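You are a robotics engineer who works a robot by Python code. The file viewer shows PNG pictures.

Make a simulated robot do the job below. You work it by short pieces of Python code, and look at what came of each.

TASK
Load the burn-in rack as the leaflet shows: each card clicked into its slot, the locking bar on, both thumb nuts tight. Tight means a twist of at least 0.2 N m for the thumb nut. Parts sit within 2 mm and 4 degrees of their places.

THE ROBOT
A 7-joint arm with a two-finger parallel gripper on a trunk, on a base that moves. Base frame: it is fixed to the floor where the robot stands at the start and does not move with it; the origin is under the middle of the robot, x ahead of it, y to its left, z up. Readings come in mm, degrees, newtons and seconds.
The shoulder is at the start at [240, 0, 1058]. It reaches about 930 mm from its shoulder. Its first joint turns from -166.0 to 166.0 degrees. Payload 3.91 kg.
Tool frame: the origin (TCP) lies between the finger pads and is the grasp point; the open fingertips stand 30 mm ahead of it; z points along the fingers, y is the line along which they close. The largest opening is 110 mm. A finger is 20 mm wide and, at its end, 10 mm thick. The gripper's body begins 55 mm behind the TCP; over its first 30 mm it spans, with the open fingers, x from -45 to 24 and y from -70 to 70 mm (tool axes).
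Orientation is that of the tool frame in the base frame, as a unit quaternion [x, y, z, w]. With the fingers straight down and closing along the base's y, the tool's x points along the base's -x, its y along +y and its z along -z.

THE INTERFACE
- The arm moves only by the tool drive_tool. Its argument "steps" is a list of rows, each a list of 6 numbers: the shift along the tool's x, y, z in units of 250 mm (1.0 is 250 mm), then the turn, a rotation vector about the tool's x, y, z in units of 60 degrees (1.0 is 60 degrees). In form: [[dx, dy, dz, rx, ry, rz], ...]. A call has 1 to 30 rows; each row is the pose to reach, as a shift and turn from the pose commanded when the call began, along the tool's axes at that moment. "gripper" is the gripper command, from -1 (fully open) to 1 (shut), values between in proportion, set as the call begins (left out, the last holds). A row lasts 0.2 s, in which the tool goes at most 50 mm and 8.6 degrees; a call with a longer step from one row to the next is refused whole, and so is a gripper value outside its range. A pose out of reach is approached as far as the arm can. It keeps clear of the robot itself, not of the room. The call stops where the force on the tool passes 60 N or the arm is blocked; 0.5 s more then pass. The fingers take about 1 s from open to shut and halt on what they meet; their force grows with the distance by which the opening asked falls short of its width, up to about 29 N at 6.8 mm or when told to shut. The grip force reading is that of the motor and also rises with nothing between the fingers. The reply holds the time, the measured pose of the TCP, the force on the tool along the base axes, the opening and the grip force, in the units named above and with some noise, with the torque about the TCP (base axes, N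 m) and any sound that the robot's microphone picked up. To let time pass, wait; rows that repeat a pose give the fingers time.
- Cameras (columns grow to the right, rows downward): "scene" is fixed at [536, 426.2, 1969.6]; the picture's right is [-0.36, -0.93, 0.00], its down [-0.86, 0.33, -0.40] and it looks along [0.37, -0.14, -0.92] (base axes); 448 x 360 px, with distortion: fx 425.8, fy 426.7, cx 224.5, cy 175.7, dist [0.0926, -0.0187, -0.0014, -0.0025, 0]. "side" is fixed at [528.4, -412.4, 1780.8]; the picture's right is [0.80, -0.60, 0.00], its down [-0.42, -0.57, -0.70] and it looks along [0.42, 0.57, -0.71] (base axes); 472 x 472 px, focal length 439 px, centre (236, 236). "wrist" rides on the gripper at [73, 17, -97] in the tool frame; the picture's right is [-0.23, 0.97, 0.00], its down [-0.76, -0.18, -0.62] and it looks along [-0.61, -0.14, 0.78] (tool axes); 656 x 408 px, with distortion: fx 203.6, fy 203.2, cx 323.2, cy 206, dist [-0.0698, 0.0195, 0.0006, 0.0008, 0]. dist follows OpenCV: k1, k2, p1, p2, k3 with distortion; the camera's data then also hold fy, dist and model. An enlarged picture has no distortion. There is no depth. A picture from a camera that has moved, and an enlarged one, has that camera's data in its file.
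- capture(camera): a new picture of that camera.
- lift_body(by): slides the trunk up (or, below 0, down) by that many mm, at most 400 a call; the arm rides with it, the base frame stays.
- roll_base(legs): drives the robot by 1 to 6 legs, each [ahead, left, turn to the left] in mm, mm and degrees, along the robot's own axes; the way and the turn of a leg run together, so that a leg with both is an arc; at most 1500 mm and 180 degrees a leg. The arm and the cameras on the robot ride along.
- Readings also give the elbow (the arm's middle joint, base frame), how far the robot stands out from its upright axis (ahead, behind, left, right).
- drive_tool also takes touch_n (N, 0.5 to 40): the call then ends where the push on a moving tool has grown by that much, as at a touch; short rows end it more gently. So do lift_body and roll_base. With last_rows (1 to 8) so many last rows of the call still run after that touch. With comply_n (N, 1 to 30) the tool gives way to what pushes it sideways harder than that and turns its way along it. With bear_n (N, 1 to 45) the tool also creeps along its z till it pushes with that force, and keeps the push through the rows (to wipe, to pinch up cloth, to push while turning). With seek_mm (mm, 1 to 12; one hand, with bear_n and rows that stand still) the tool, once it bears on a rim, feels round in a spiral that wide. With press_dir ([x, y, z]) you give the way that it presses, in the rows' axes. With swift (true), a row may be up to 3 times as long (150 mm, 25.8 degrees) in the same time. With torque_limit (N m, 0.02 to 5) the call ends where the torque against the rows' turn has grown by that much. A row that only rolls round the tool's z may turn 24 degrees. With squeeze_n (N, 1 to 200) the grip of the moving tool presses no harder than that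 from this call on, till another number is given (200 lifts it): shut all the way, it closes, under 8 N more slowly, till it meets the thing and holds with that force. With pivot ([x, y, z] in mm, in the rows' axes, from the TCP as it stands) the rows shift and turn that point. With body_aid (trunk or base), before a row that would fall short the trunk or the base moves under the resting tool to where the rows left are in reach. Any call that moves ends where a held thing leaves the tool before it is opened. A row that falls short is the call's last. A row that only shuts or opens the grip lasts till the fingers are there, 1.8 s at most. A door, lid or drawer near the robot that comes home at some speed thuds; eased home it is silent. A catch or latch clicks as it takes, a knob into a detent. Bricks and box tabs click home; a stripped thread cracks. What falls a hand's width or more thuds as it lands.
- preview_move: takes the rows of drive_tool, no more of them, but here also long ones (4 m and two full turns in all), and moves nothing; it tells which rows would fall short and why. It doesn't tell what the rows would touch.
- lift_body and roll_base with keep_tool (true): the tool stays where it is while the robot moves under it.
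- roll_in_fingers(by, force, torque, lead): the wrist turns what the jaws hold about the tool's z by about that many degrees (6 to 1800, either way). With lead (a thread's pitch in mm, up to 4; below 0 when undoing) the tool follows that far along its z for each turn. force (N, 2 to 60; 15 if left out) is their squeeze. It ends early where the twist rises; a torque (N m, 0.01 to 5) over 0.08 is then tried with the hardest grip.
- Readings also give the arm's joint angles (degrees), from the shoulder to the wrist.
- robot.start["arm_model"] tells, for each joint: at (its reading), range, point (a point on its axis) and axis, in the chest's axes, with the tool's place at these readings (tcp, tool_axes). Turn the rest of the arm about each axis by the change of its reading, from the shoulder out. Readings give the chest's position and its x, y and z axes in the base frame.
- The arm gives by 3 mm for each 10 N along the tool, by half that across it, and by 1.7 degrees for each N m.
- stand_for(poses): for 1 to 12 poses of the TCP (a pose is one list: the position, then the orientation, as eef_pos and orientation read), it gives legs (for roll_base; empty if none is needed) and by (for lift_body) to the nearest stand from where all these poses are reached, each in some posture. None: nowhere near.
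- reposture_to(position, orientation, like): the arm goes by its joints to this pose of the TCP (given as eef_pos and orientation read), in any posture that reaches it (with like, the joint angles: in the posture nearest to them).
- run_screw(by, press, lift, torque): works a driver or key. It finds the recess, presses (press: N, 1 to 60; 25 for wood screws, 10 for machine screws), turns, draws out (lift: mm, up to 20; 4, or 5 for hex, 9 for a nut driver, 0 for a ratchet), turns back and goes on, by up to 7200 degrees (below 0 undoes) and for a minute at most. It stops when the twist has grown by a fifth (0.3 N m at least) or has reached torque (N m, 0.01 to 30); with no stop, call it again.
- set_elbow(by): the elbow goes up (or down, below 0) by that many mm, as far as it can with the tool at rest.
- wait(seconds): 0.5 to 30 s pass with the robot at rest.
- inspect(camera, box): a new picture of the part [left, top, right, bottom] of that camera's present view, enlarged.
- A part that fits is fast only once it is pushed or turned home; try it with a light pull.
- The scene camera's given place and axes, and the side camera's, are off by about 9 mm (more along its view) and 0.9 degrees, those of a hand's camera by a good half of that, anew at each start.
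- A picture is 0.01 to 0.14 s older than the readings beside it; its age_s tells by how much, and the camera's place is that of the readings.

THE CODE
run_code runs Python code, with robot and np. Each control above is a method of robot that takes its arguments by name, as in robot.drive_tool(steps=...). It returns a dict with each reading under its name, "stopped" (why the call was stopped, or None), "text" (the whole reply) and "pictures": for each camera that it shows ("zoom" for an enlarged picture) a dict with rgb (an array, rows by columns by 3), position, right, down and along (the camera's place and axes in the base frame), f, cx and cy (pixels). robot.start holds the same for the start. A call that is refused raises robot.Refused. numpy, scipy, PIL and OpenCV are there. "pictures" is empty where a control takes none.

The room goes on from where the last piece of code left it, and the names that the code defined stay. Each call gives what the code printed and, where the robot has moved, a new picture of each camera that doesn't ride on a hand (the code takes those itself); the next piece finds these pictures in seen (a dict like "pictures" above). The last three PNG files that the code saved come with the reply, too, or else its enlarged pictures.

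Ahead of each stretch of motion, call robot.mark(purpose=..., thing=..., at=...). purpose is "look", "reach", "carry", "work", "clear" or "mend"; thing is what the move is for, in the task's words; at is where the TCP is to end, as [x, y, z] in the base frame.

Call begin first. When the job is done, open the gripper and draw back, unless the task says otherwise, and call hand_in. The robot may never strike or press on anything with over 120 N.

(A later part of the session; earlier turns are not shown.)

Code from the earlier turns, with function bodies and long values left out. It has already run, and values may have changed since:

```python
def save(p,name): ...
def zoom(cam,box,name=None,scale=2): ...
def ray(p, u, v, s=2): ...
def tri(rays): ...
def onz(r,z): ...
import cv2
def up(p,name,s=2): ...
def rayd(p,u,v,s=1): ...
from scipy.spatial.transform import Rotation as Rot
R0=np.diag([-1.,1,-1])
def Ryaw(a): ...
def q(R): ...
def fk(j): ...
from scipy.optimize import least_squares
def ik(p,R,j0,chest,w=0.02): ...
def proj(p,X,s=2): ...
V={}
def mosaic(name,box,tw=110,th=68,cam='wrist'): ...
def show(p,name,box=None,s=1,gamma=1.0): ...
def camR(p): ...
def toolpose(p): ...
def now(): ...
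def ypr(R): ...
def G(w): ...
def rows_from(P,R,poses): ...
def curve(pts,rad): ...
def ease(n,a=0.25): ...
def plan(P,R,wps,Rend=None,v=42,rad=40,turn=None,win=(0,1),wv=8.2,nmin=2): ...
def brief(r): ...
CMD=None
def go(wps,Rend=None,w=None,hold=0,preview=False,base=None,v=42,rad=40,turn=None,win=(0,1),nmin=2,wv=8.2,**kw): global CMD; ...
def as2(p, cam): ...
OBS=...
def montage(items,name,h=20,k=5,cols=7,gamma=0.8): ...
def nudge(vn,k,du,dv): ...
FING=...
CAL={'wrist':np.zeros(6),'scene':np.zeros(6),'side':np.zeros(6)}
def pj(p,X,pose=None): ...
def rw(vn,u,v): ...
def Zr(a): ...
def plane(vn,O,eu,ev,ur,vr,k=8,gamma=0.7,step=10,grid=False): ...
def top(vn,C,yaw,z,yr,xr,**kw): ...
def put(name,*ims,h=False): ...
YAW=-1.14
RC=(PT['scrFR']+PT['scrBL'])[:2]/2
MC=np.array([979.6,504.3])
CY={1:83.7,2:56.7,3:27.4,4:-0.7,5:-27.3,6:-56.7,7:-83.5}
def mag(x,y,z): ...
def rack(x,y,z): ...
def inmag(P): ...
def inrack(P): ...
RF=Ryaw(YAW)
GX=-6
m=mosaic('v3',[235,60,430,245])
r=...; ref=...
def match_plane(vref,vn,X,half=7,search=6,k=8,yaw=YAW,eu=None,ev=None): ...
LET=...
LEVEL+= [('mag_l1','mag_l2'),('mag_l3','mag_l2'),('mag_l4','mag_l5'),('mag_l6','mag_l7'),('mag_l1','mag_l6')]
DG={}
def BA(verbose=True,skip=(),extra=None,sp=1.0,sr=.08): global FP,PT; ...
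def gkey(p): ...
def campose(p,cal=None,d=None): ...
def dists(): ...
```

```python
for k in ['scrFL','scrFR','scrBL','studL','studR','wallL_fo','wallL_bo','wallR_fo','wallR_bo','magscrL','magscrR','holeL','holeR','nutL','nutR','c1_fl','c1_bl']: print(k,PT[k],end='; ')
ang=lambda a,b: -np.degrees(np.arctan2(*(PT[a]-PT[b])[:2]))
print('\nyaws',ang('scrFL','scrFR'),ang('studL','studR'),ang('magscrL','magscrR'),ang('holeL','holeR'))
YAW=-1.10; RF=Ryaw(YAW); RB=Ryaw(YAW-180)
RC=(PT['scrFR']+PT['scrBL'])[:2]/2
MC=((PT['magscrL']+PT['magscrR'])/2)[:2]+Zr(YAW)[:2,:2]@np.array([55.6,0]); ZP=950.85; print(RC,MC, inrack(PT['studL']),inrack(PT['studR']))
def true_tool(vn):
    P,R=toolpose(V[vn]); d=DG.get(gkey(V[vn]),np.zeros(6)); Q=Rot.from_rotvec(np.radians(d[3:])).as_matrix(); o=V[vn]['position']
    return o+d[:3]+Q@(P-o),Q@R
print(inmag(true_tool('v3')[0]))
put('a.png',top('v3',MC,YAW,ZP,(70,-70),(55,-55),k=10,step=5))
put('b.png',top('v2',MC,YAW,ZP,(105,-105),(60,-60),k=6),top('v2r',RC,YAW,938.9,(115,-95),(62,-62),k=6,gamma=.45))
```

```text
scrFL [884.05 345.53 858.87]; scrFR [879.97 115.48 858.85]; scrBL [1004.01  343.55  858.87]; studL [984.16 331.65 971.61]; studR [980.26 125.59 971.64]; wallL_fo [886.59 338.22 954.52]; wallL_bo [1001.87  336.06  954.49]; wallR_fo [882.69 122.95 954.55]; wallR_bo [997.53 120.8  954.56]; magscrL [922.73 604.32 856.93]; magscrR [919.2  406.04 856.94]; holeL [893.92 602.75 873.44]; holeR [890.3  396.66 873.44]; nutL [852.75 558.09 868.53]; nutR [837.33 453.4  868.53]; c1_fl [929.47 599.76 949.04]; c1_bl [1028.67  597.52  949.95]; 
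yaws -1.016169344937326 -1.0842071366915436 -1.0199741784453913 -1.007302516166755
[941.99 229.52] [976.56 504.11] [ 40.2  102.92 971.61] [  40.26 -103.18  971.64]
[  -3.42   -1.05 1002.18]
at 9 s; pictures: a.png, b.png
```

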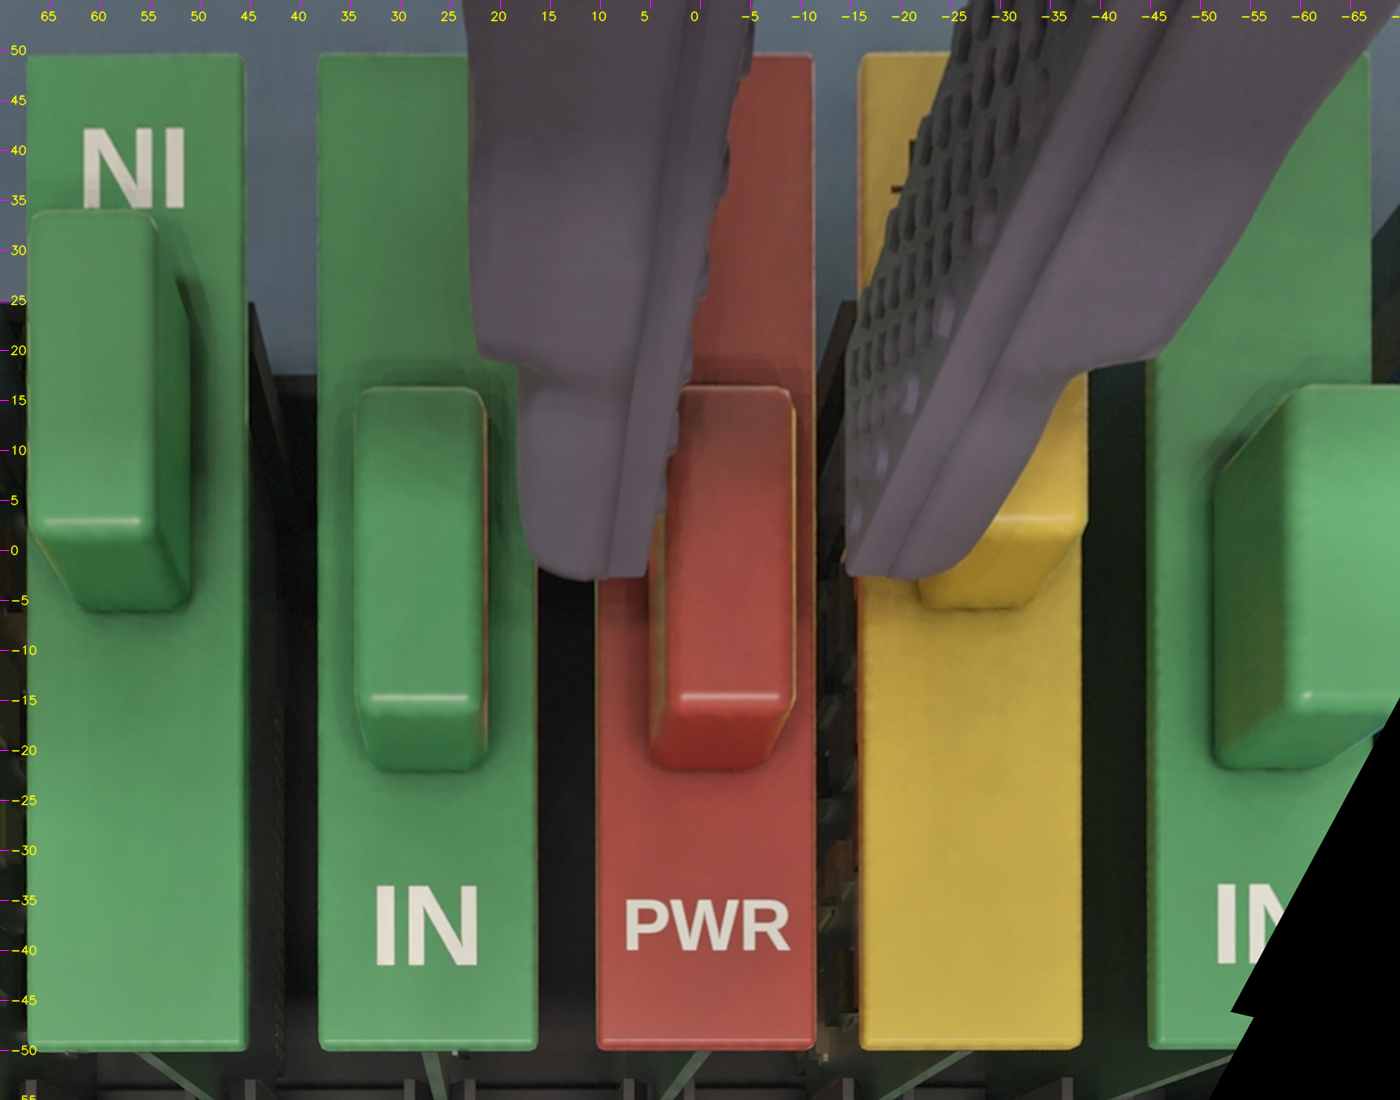

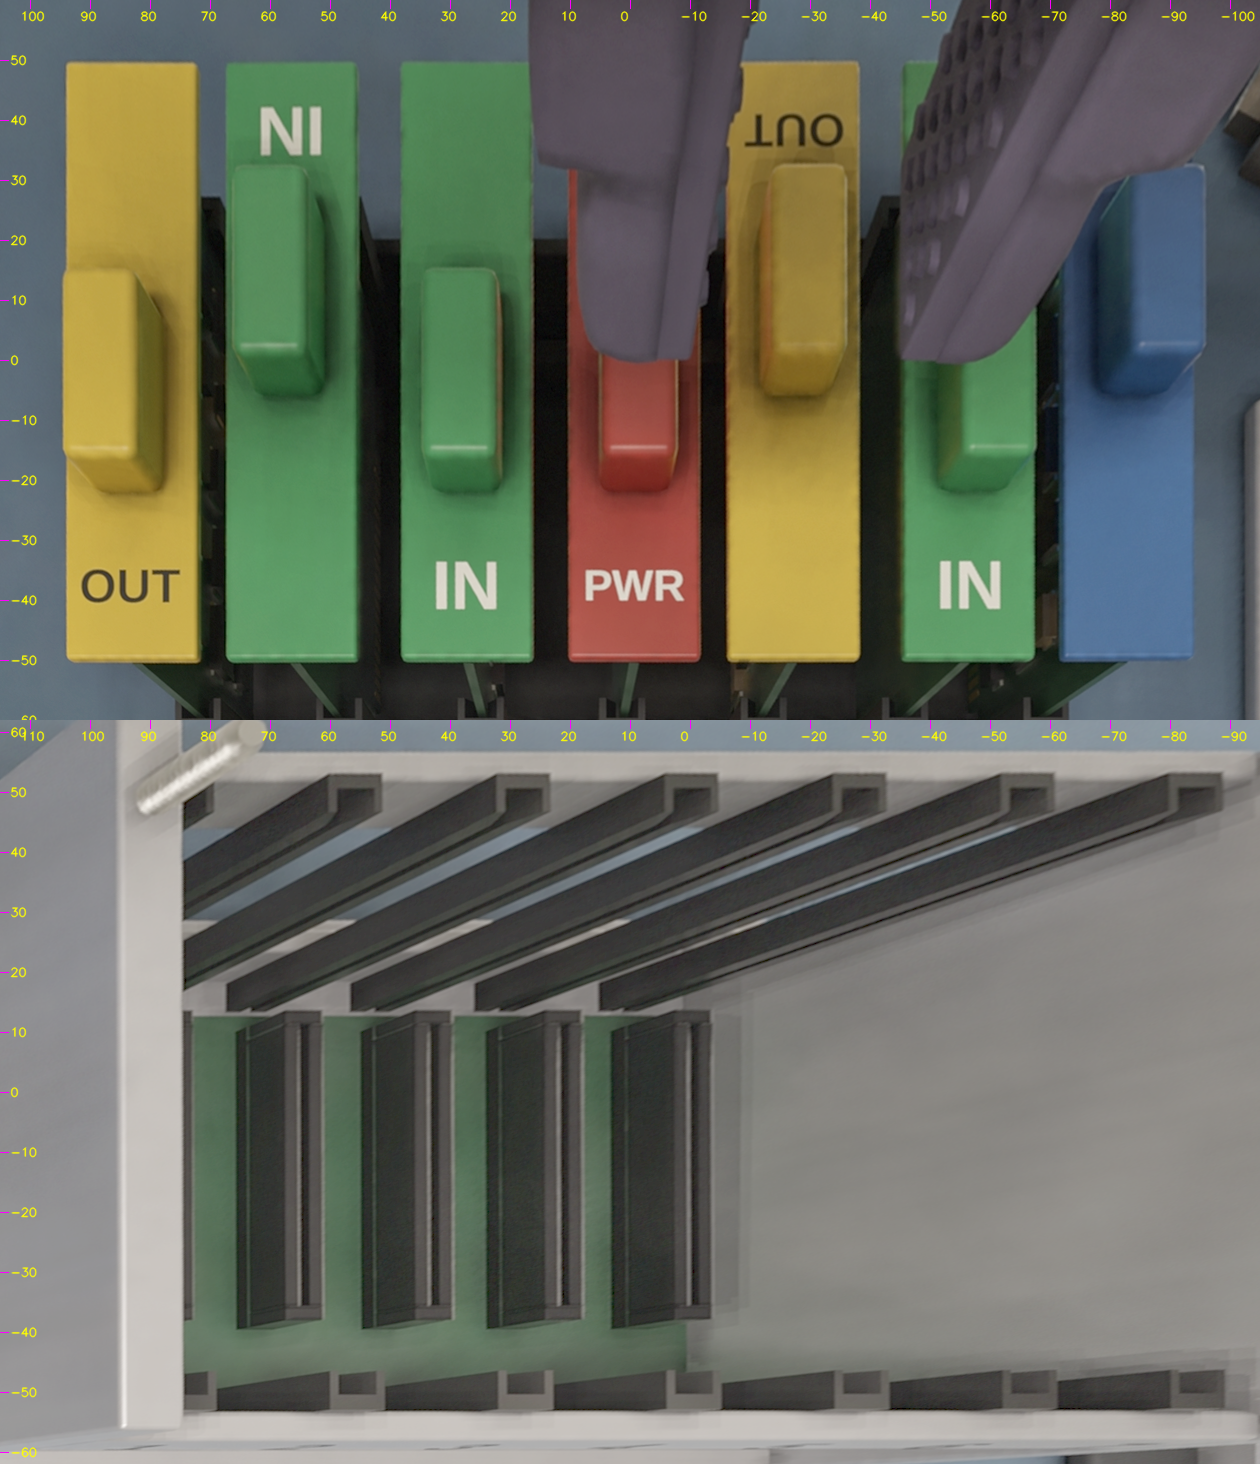

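```python
YAW=-1.04; RF=Ryaw(YAW); RB=Ryaw(YAW-180)
CY={1:83.1,2:56.4,3:27.2,4:-0.6,5:-27.1,6:-56.3,7:-82.7}
P,R=true_tool('v3'); EST=[P+np.array([-.09,-.07,.42]),R]
def mv(wps,Rend=None,**kw):
    global EST
    r=go(wps,Rend,base=tuple(EST),**kw)
    if r is None: return
    if not r['stopped']: EST=[CMD[0].copy(),CMD[1].copy()]
    else:
        Pn,Rn=now(); EST=[(Pn+np.array(r['eef_pos']))/2,Rn]; print('    EST reset from readings')
    return r
def grip(w,n=1,**kw):
    r=robot.drive_tool(steps=[[0]*6]*n,gripper=G(w),**kw); brief(r); return r
ZG=ZP+31.6
r=mv([mag(GX,CY[4]+.15,997),mag(GX,CY[4]+.15,ZG)],RF,v=8,rad=3,touch_n=6)
if not r['stopped']:
    r=grip(0)
    m=mosaic('g1',[235,60,430,245]); show(m,'a.png',gamma=0.8)
```

```text
t 10.1 pos [969.8, 503.2, 980.9] F [0.0, 0.0, -0.5] T [0.0, -0.01, 0.02] w 16.0 gf 0.0 stop None
    joint angles: [25.3, 106.1, -84.1, 102.2, -73.1, 92.2, -100.6] | joints allow a turn about the tool's z of: [280.0, -70.0] | trunk travel left (down, up): [-573.0, 109.0]
    cam-tcp [969.25 502.93 980.98] ypr [-1.11  0.01  0.03] err [-1.3  -0.84 -1.47]
t 10.9 pos [969.8, 503.3, 981.0] F [-0.1, 0.9, 0.4] T [0.05, -0.02, -0.01] w 11.2 gf 29.0 stop None
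    mean force: [0.15, 0.08, 0.25] | joint angles: [25.3, 106.1, -84.1, 102.2, -73.1, 92.2, -100.6] | joints allow a turn about the tool's z of: [280.0, -70.0] | trunk travel left (down, up): [-573.0, 109.0]
g1 (1142, 1223, 3) pos [ 896.6  521.3 1078.4] spread [0. 0. 0.]
at 11 s; pictures: scene, side, a.png
```

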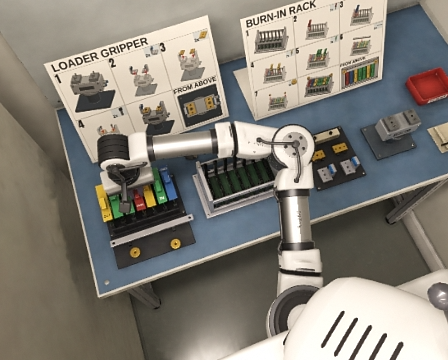

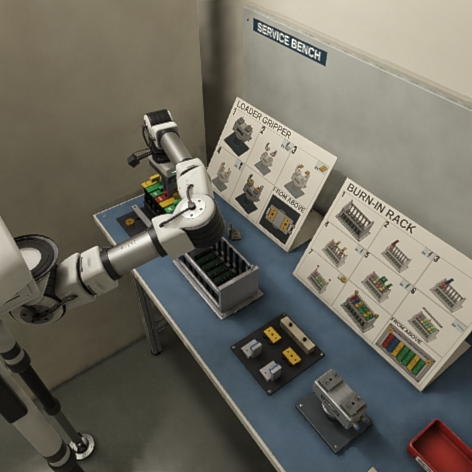

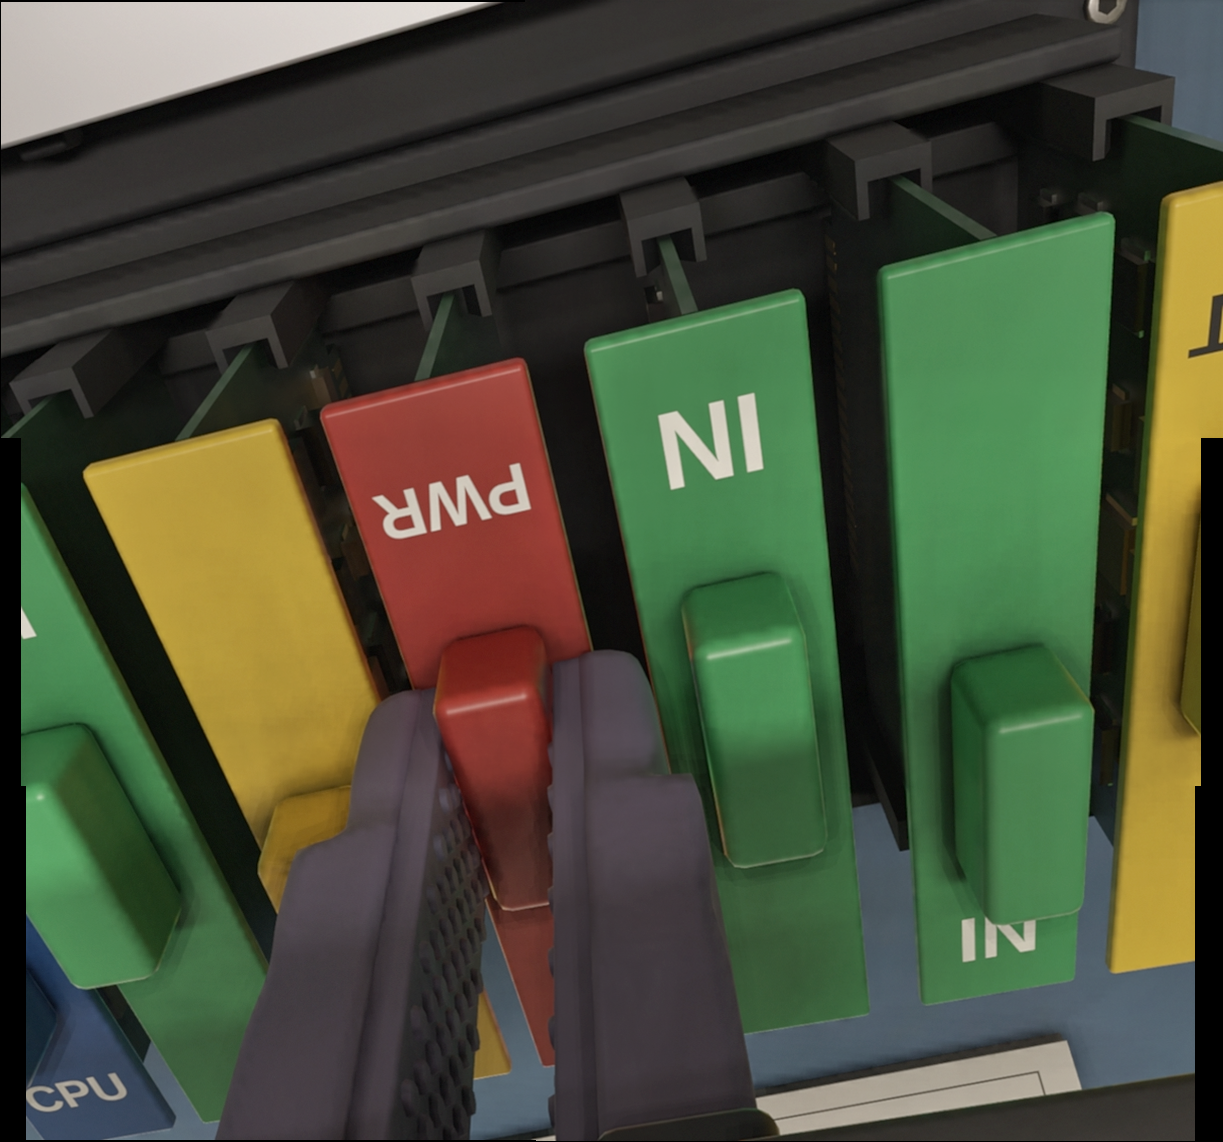

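```python
def solve_view(vn,Xs,uvs,sig=.7,sp=1.5,sr=.08):
    p=V[vn]; Xs=np.array(Xs); uvs=np.array(uvs)
    f=lambda d: np.r_[((pj(p,Xs,campose(p,None,d))-uvs)/sig).ravel(),d[:3]/sp,d[3:]/sr]
    s=least_squares(f,np.zeros(6),loss='soft_l1'); DG[gkey(p)]=s.x
    print(vn,'delta',s.x,'res px',np.linalg.norm(pj(p,Xs)-uvs,axis=1)); return true_tool(vn)
def loc_patches(vn,items,thr=.85):
    Xs=[];uvs=[]
    for vref,X,half in items:
        d,c=match_plane(vref,vn,X,half=half,search=4)
        if c>thr: Xs.append(X); uvs.append(pj(V[vn],X+d))
    print(len(Xs),'patches'); return solve_view(vn,Xs,uvs)
items=[('v3',mag(x,y,ZP),h) for x,y,h in [(-37.5,27.2,5),(46,20,5.5),(46,49,5),(46,64,5),(-47,63,3.5),(-47,49,3.5),(-47,-35,3.5),(-47,-20,3.5),(-47,34,3.5)]]
P,R=loc_patches('g1',items,.7); print('true',inmag(P),ypr(R),'EST',inmag(EST[0]),ypr(EST[1]))
put('a.png',top('g1',MC,YAW,ZP,(70,-50),(55,-55),k=8,step=5))
```

```text
9 patches
g1 delta [ 0.24  0.65  0.64 -0.1   0.03  0.09] res px [ 1.29 25.84  1.81  2.02 28.18  2.45  0.5   0.97 12.14]
true [ -7.08  -0.58 981.71] [-1.03  0.03 -0.05] EST [ -6.    -0.45 982.45] [-1.04  0.   -0.  ]
at 11 s; pictures: a.png
```

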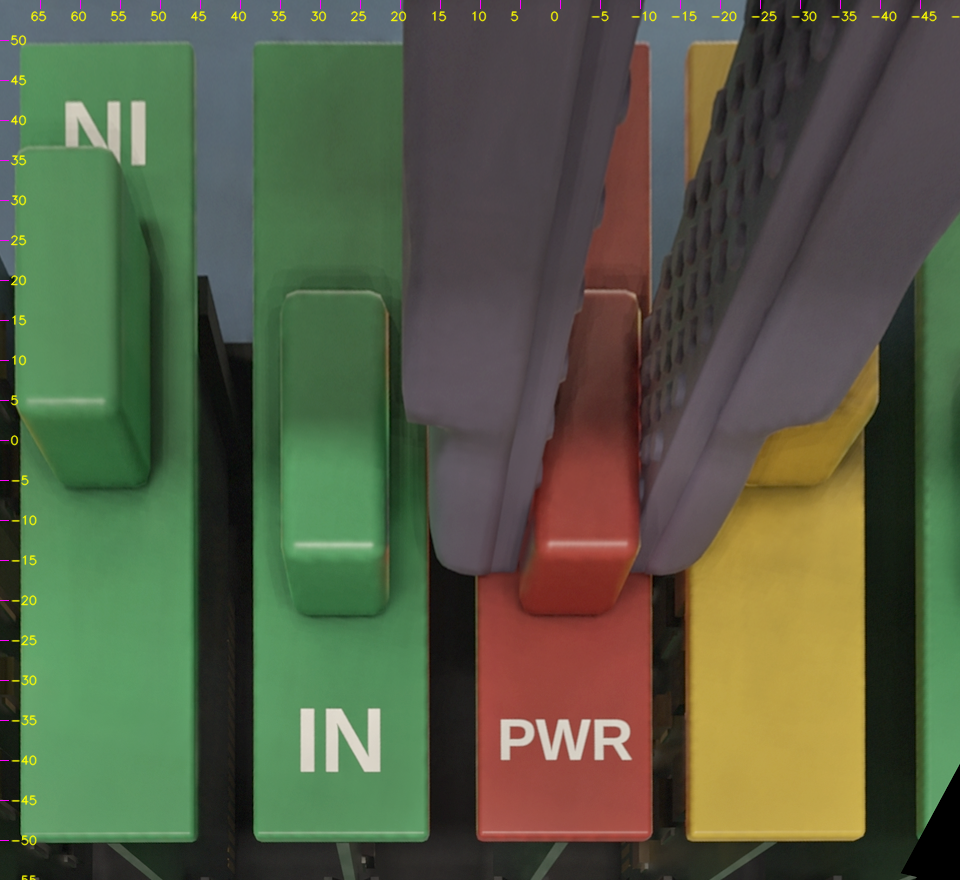

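```python
SY={i:(4-i)*28.0 for i in range(1,8)}
P0_=EST[0].copy()
wps=[P0_+[0,0,143], rack(-6.5,SY[1],1125), rack(-6.5,SY[1],1080)]
mv(wps,RF,v=34,rad=[28,35],preview=True)
robot.mark(purpose='carry',thing='red card',at=rack(-6.5,SY[1],984).tolist())
r=mv(wps,RF,v=34,rad=[28,35])
m=mosaic('r1',[190,20,400,250]); show(m,'a.png',gamma=0.7)
```

```text
15 rows; every row is in reach
t 14.3 pos [936.2, 313.8, 1077.6] F [0.0, -0.4, -1.4] T [-0.04, -0.02, 0.01] w 11.2 gf 28.5 stop None
    joint angles: [54.3, 106.5, -65.5, 112.1, -64.8, 105.3, -113.8] | joints allow a turn about the tool's z of: [290.0, -60.0] | trunk travel left (down, up): [-573.0, 109.0]
    cam-tcp [ 937.02  314.66 1077.75] ypr [-1.11 -0.04 -0.02] err [ 0.    1.04 -2.25]
r1 (1445, 1346, 3) pos [ 864.3  333.  1175. ] spread [0. 0. 0.]
at 14 s; pictures: scene, side, a.png
```

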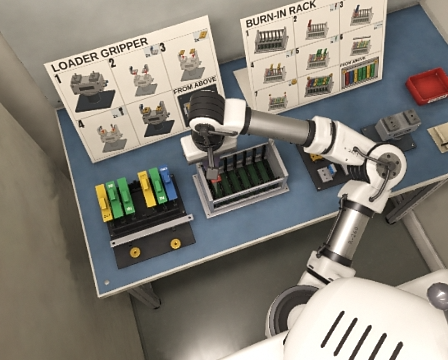

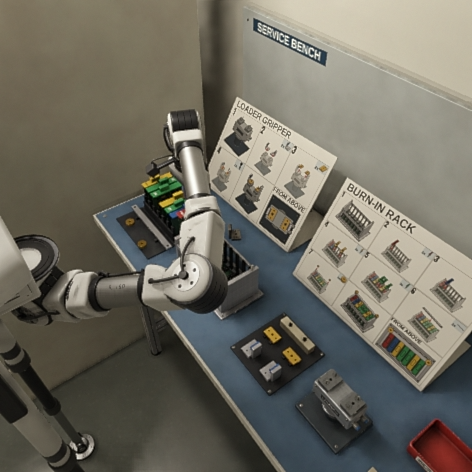

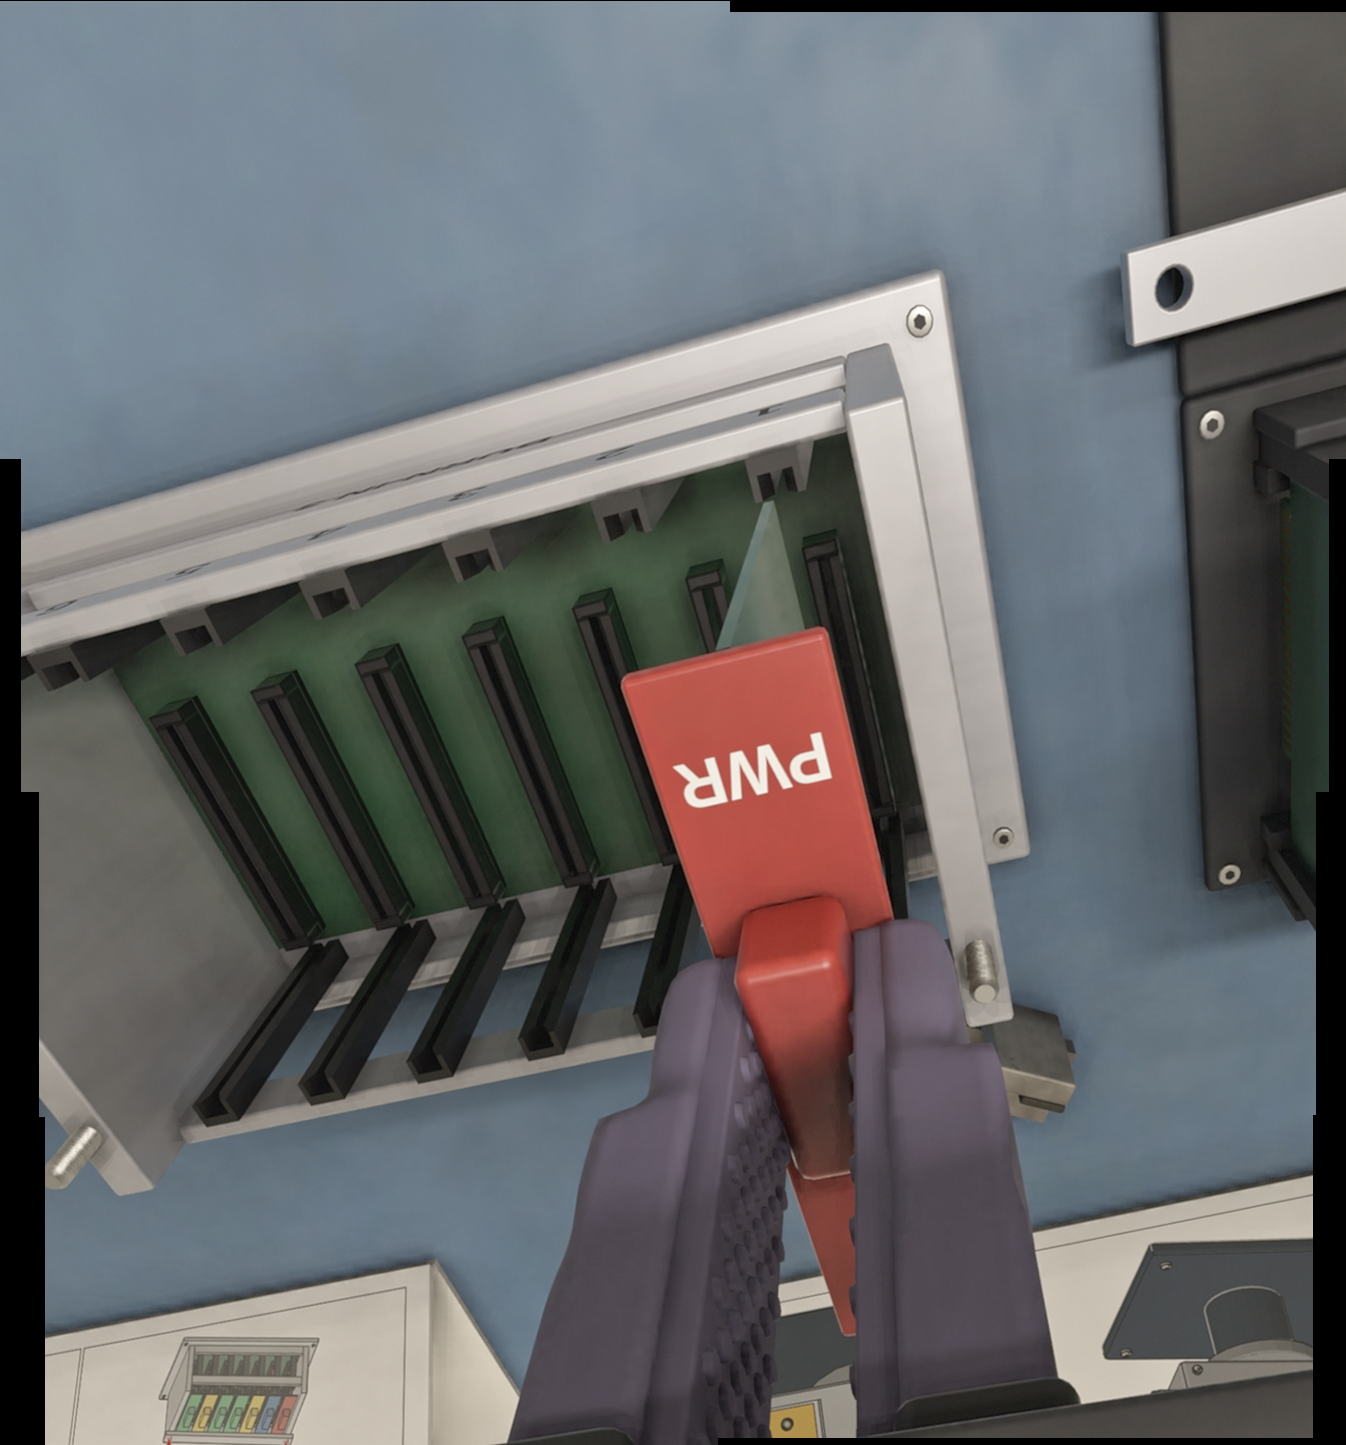

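```python
def hexc(vn,uv,h=9):
    u,v=int(round(uv[0])),int(round(uv[1])); g=cv2.cvtColor(V[vn]['rgb'][v-h:v+h+1,u-h:u+h+1],cv2.COLOR_RGB2GRAY).astype(np.float32)
    g=cv2.resize(g,None,fx=4,fy=4,interpolation=cv2.INTER_CUBIC); c=g.shape[0]//2
    lo=g[c-14:c+15,c-14:c+15].min(); thr=lo+.4*(np.percentile(g,85)-lo)
    n,lab,st,ce=cv2.connectedComponentsWithStats((g<thr).astype(np.uint8))
    k=min(range(1,n),key=lambda i:np.hypot(*(ce[i]-c))+ (50 if st[i,4]<60 else 0))
    return (u-h+(ce[k][0]+.5)/4-.5, v-h+(ce[k][1]+.5)/4-.5)
OBS['r1']=dict(scrFL=hexc('r1',(920,321),12),scrBL=hexc('r1',(1003,837)),magscrR=hexc('r1',(1212,425),11),magscrBR=hexc('r1',(1229,875)),holeR=(1174,287.5),studL=(985,994),wallL_fo=(903,397),wallL_fi=(849,411),wallL_bo=(1013,1018),wallR_bo=(119,1196))
OBS['v1']['magscrBR']=(958,757)
montage([('r1',k,uv) for k,uv in OBS['r1'].items()]+[('v1','m',(958,757)),('r1','tip',(768,501))],'c.png',h=25,k=4,cols=6)
s=BA(); dists()
P,R=true_tool('r1'); print('\n',inrack(P),ypr(R),'EST',inrack(EST[0]))
Zt=R@R0.T
put('a.png',top('r1',RC,YAW,938.9,(115,-95),(62,-62),k=6,gamma=.45),plane('r1',P+R@np.array([0,0,30.9]),R[:,1],-R[:,0],(105,-105),(62,-48),k=6))
put('b.png',plane('r1',P+R@np.array([0,0.8,0]),-R[:,0],R[:,2],(-55,60),(20,140),k=8,step=5,gamma=.6))
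```

```text
v1 rms 0.39 {}; v2 rms 0.36 {}; v2r rms 0.29 {}; F0b rms 0.40 {}; S_rack rms 0.71 {}; D_rack rms 0.67 {}; S_bar rms 0.58 {}; D_mag rms 0.57 {}; S_mag rms 0.65 {}; v3 rms 0.45 {}; r1 rms 0.38 {}; 
 (458, 147, 1343) [ 0.22 -0.04  0.27  0.04 -0.01 -0.05]
 (753, 421, 1344) [ 0.78  0.25 -1.06  0.   -0.02 -0.  ]
 (864, 333, 1175) [-0.31 -0.99  0.55 -0.01  0.04 -0.03]
 (868, 512, 1170) [-1.3  -0.11 -0.04 -0.02  0.    0.04]
 (900, 521, 1099) [ 0.85  0.83  0.18  0.01 -0.02  0.  ]
wrist [ 3.45 -1.09 -0.89  0.01  0.29  0.07] +- [0.3  0.47 0.87 0.12 0.11 0.11] finger [ 9.89 29.98  0.69] cost 20.94998471840831
studL studR 205.84; holeL holeR 206.0; scrFL scrFR 229.84; scrFL scrBL 119.87; magscrL magscrR 198.02; mag_l1 mag_l6 139.24; mag_l2 mag_l7 139.09; wallL_fo wallR_fo 214.93; wallL_fo wallL_bo 115.12; c1_fl c1_bl 99.13; bar_fl bar_fr 223.73; 
 [  -6.88   83.98 1078.26] [-1.14 -0.   -0.03] EST [  -6.5   84.  1080. ]
at 14 s; pictures: c.png, a.png, b.png
```

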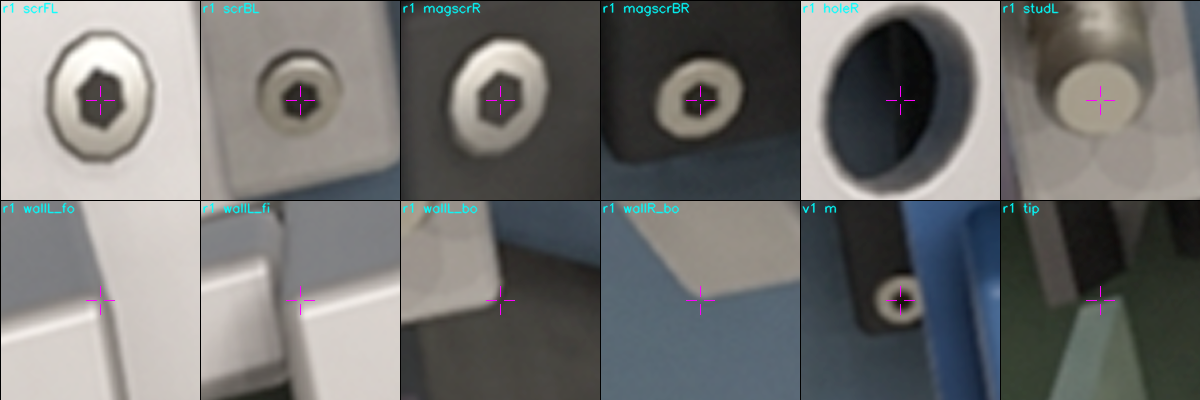

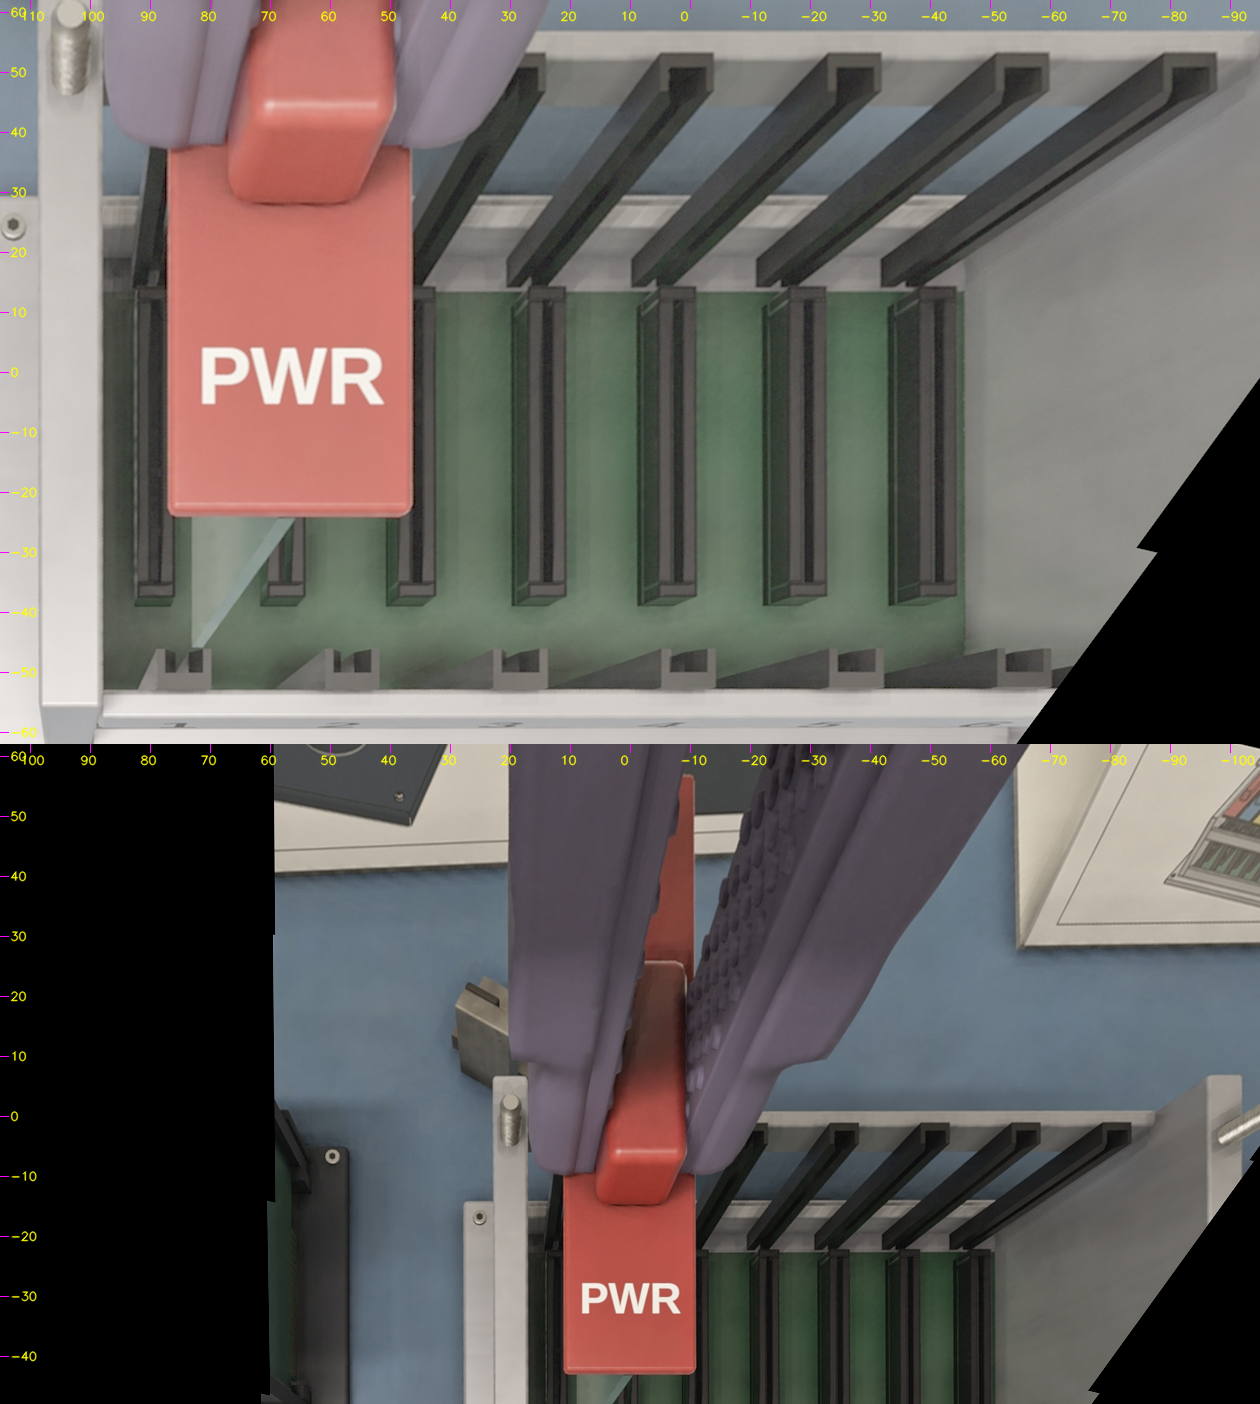

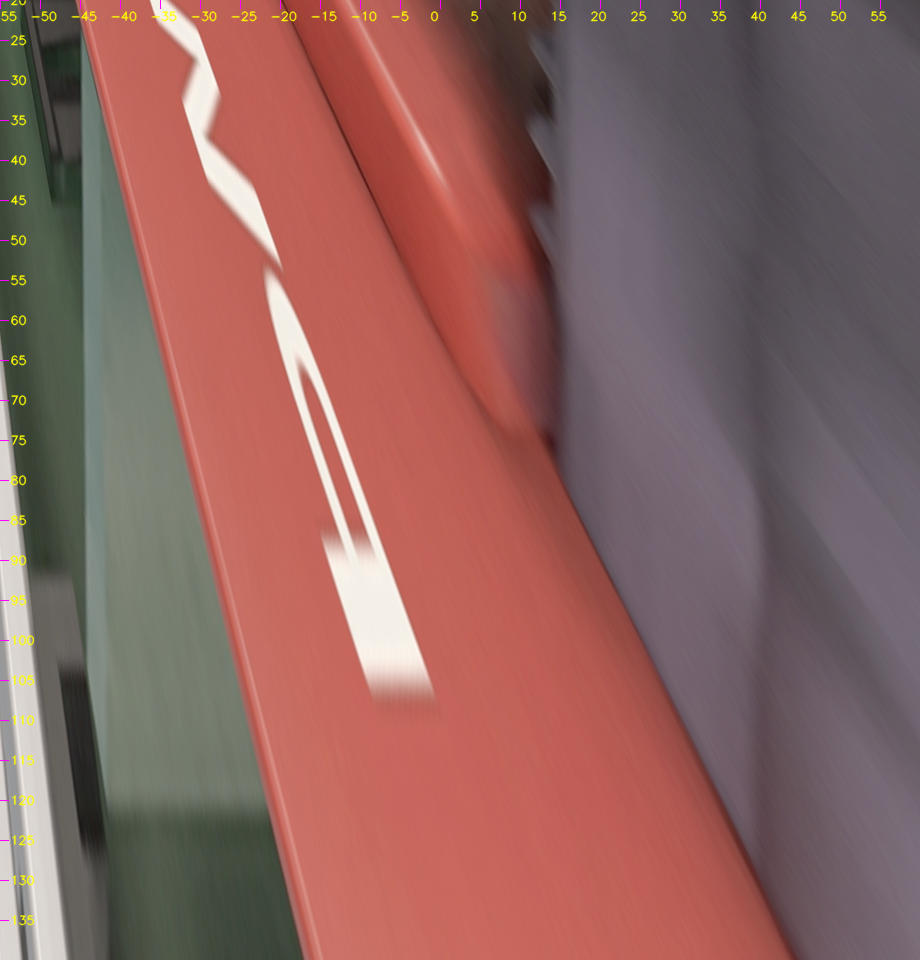

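```python
RC=(PT['scrFR']+PT['scrBL'])[:2]/2
MC=((PT['magscrL']+PT['magscrR'])/2)[:2]+Zr(YAW)[:2,:2]@np.array([55.6,0]); ZP=np.mean([PT[k][2] for k in LET]); ZW=np.mean([PT[k][2] for k in ('wallL_fo','wallL_bo','wallR_fo','wallR_bo')])
print(RC,MC,ZP,ZW,inrack(PT['studL']),inrack(PT['studR']),[ang(*k) for k in (('scrFL','scrFR'),('studL','studR'),('magscrL','magscrR'))])
P,R=true_tool('r1'); print(inrack(P)); EST=[P,R]
put('a.png',top('r1',RC,YAW,938.9,(100,-95),(56,44),k=7,gamma=.45,step=4),top('r1',RC,YAW,938.9,(100,-95),(-44,-56),k=7,gamma=.45,step=4))
```

```text
[942.3  230.16] [976.67 504.52] 950.9861595989543 954.5569770925863 [ 40.13 102.85 971.76] [  40.09 -102.99  971.78] [np.float64(-0.9820896002415257), np.float64(-1.0526243596422888), np.float64(-0.977779394416043)]
[  -7.17   83.34 1078.26]
at 14 s; pictures: a.png
```

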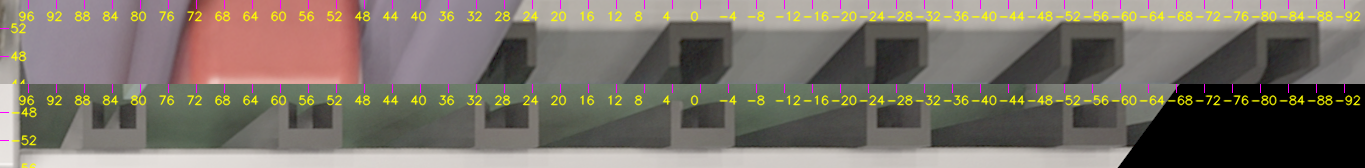

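```python
YAW=-1.0; RF=Ryaw(YAW); RB=Ryaw(YAW-180); RC=RC+np.array([0.15,-0.25])
r=mv([rack(-7.15,83.95,1070),rack(-7.15,83.95,984)],RF,v=12,rad=4,touch_n=6)
m=mosaic('r1b',[200,60,400,250]); show(m,'a.png',gamma=0.7)
```

```text
t 18.8 pos [936.0, 314.3, 990.3] F [-0.1, -1.7, -3.1] T [-0.03, 0.0, -0.03] w 11.2 gf 28.9 stop stopped in row 11: the force on the tool changed by as much as was asked; the commanded pose now lies on the row's line, as far along as the tool got
    joint angles: [55.5, 100.7, -74.2, 119.3, -73.1, 98.5, -112.2] | joints allow a turn about the tool's z of: [290.0, -60.0] | trunk travel left (down, up): [-573.0, 109.0] | stopped in row 11: the force on the tool changed by as much as was asked; the commanded pose now lies on the row's line, as far along as the tool got
    cam-tcp [937.19 314.34 992.04] ypr [-1.03 -0.12 -0.26] err [0.43 0.37 8.04]
    EST reset from readings
r1b (1180, 1255, 3) pos [ 864.3  333.  1089.1] spread [0. 0. 0.]
at 19 s; pictures: scene, side, a.png
```

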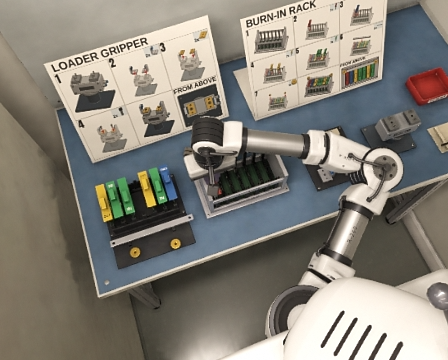

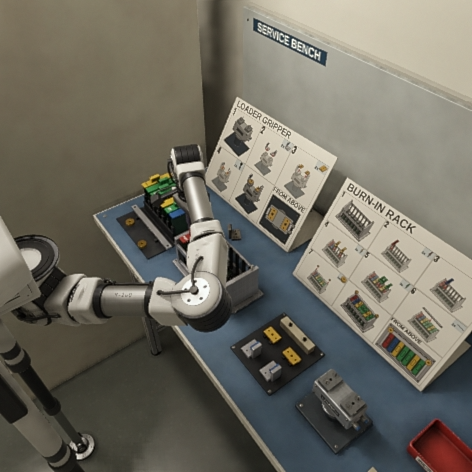

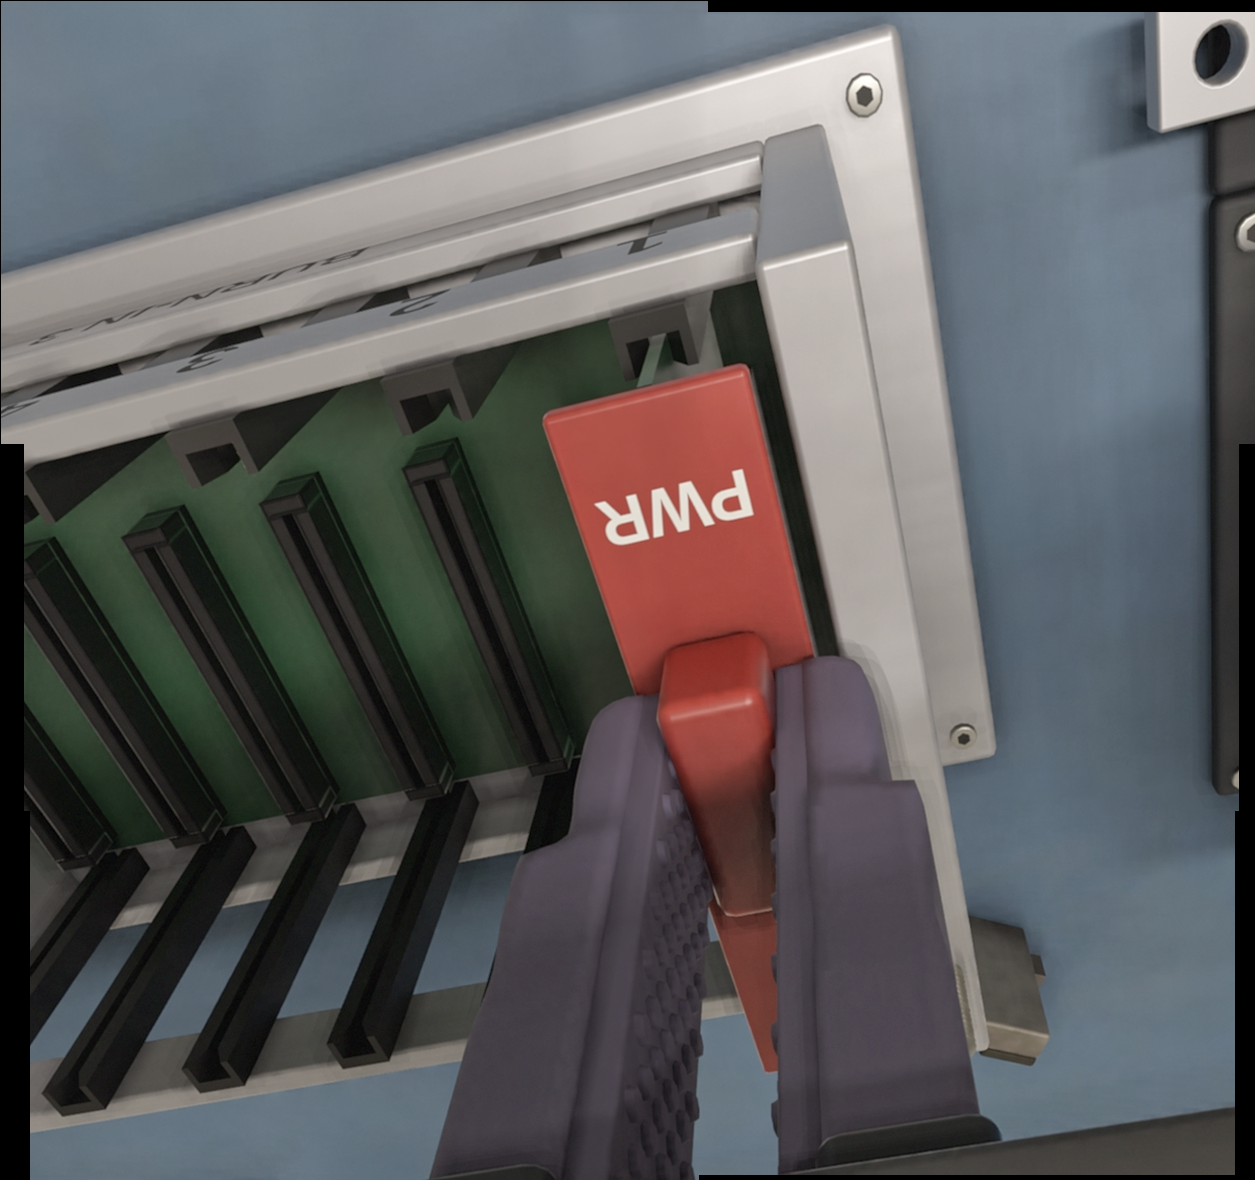

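```python
def plate_in_hand(vn,z=30.9,name=None):
    P,R=true_tool(vn); return plane(vn,P+R@np.array([0,0,z]),R[:,1],-R[:,0],(25,-25),(62,-48),k=8,step=5)
uv=[hexc('r1b',(864,95),14),hexc('r1b',(963,737),10),(1221,54),(849,243),(763,264)]
P,R=solve_view('r1b',[PT[k] for k in ('scrFL','scrBL','holeR','wallL_fo','wallL_fi')],uv,sig=np.array([.6,.6,1.5,2,2])[:,None]); print(inrack(P),ypr(R))
EST=[P,R]
robot.mark(purpose='work',thing='red card',at=rack(-7.15,84,985).tolist())
r=mv([P+[0,0,-14]],v=2.5,touch_n=22); print(r['text'])
```

```text
r1b delta [-0.6   0.34 -1.53 -0.01  0.01 -0.02] res px [0.27 0.26 1.09 1.33 0.77]
[ -7.35  84.62 990.5 ] [-1.05 -0.11 -0.27]
t 20.6 pos [936.1, 313.9, 985.0] F [-0.2, -0.5, 16.5] T [-0.08, -0.16, -0.03] w 11.2 gf 29.3 stop None
    joint angles: [55.9, 99.8, -74.7, 119.8, -73.9, 97.8, -112.3] | joints allow a turn about the tool's z of: [290.0, -60.0] | trunk travel left (down, up): [-573.0, 109.0] | heard: snap
    cam-tcp [934.65 314.84 985.11] ypr [-1.04 -0.39  0.27] err [-1.92  0.2   8.61]
t: 20.6
eef_pos: [936.1, 313.9, 985.0]
orientation: [0.009, 1.0, 0.003, 0.003]
wrist_force: [-0.2, -0.5, 16.5]
wrist_torque: [-0.08, -0.16, -0.03]
gripper_width: 11.2
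grasp_force: 29.3
joint angles: [55.9, 99.8, -74.7, 119.8, -73.9, 97.8, -112.3]
elbow: [763.9, 1.0, 1128.9]
joints allow a turn about the tool's z of: [290.0, -60.0]
trunk travel left (down, up): [-573.0, 109.0]
robot x, y, heading: [298.2, 268.1, 0.1]
stands out: [687.0, 340.0, 340.0, 340.0]
chest position: [436.8, 272.3, 1058.6]
chest axes: [[1.0, 0.0058, 0.0012], [-0.0058, 1.0, 0.0001], [-0.0012, -0.0001, 1.0]]
heard: snap
at 21 s; pictures: scene, side
```

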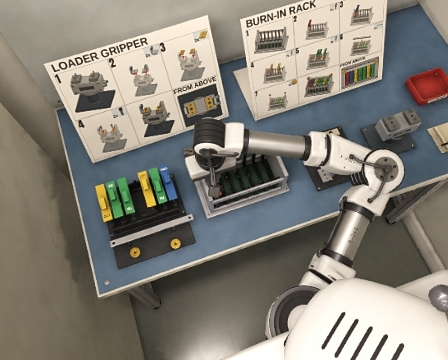

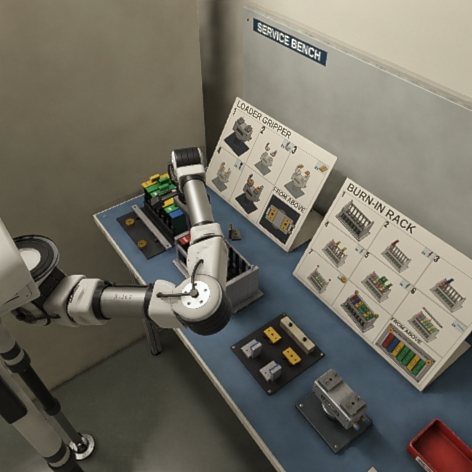

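```python
m=mosaic('r1c',[200,60,400,250]); show(m,'a.png',gamma=0.7)
def auto_scr(vn,keys,h=12):
    out={}
    for k in keys:
        uv=pj(V[vn],PT[k]); H,W=V[vn]['rgb'].shape[:2]
        if not(25<uv[0]<W-25 and 25<uv[1]<H-25): continue
        try: c=hexc(vn,uv,h+4); out[k]=hexc(vn,c,h)
        except Exception as e: print(k,'failed')
    return out
o=auto_scr('r1c',['scrFL','scrBL']); print(o)
P,R=solve_view('r1c',[PT[k] for k in o],list(o.values())); print(inrack(P),ypr(R))
put('b.png',top('r1c',RC,YAW,ZW,(115,55),(62,-62),k=9,step=5),plane('r1c',P+R@np.array([0,0,30.9]),R[:,1],-R[:,0],(30,-30),(69,-55),k=9,step=5),h=True)
```

```text
r1c (1180, 1255, 3) pos [ 861.3  332.6 1082. ] spread [0. 0. 0.]
{'scrFL': (np.float64(852.7221641791044), np.float64(114.64753731343284)), 'scrBL': (np.float64(963.5533376963351), np.float64(750.4410994764398))}
r1c delta [-0.48  1.08  2.6   0.01 -0.   -0.74] res px [0.63 1.19]
[ -9.99  84.92 987.71] [-1.78 -0.4   0.28]
at 21 s; pictures: a.png, b.png
```

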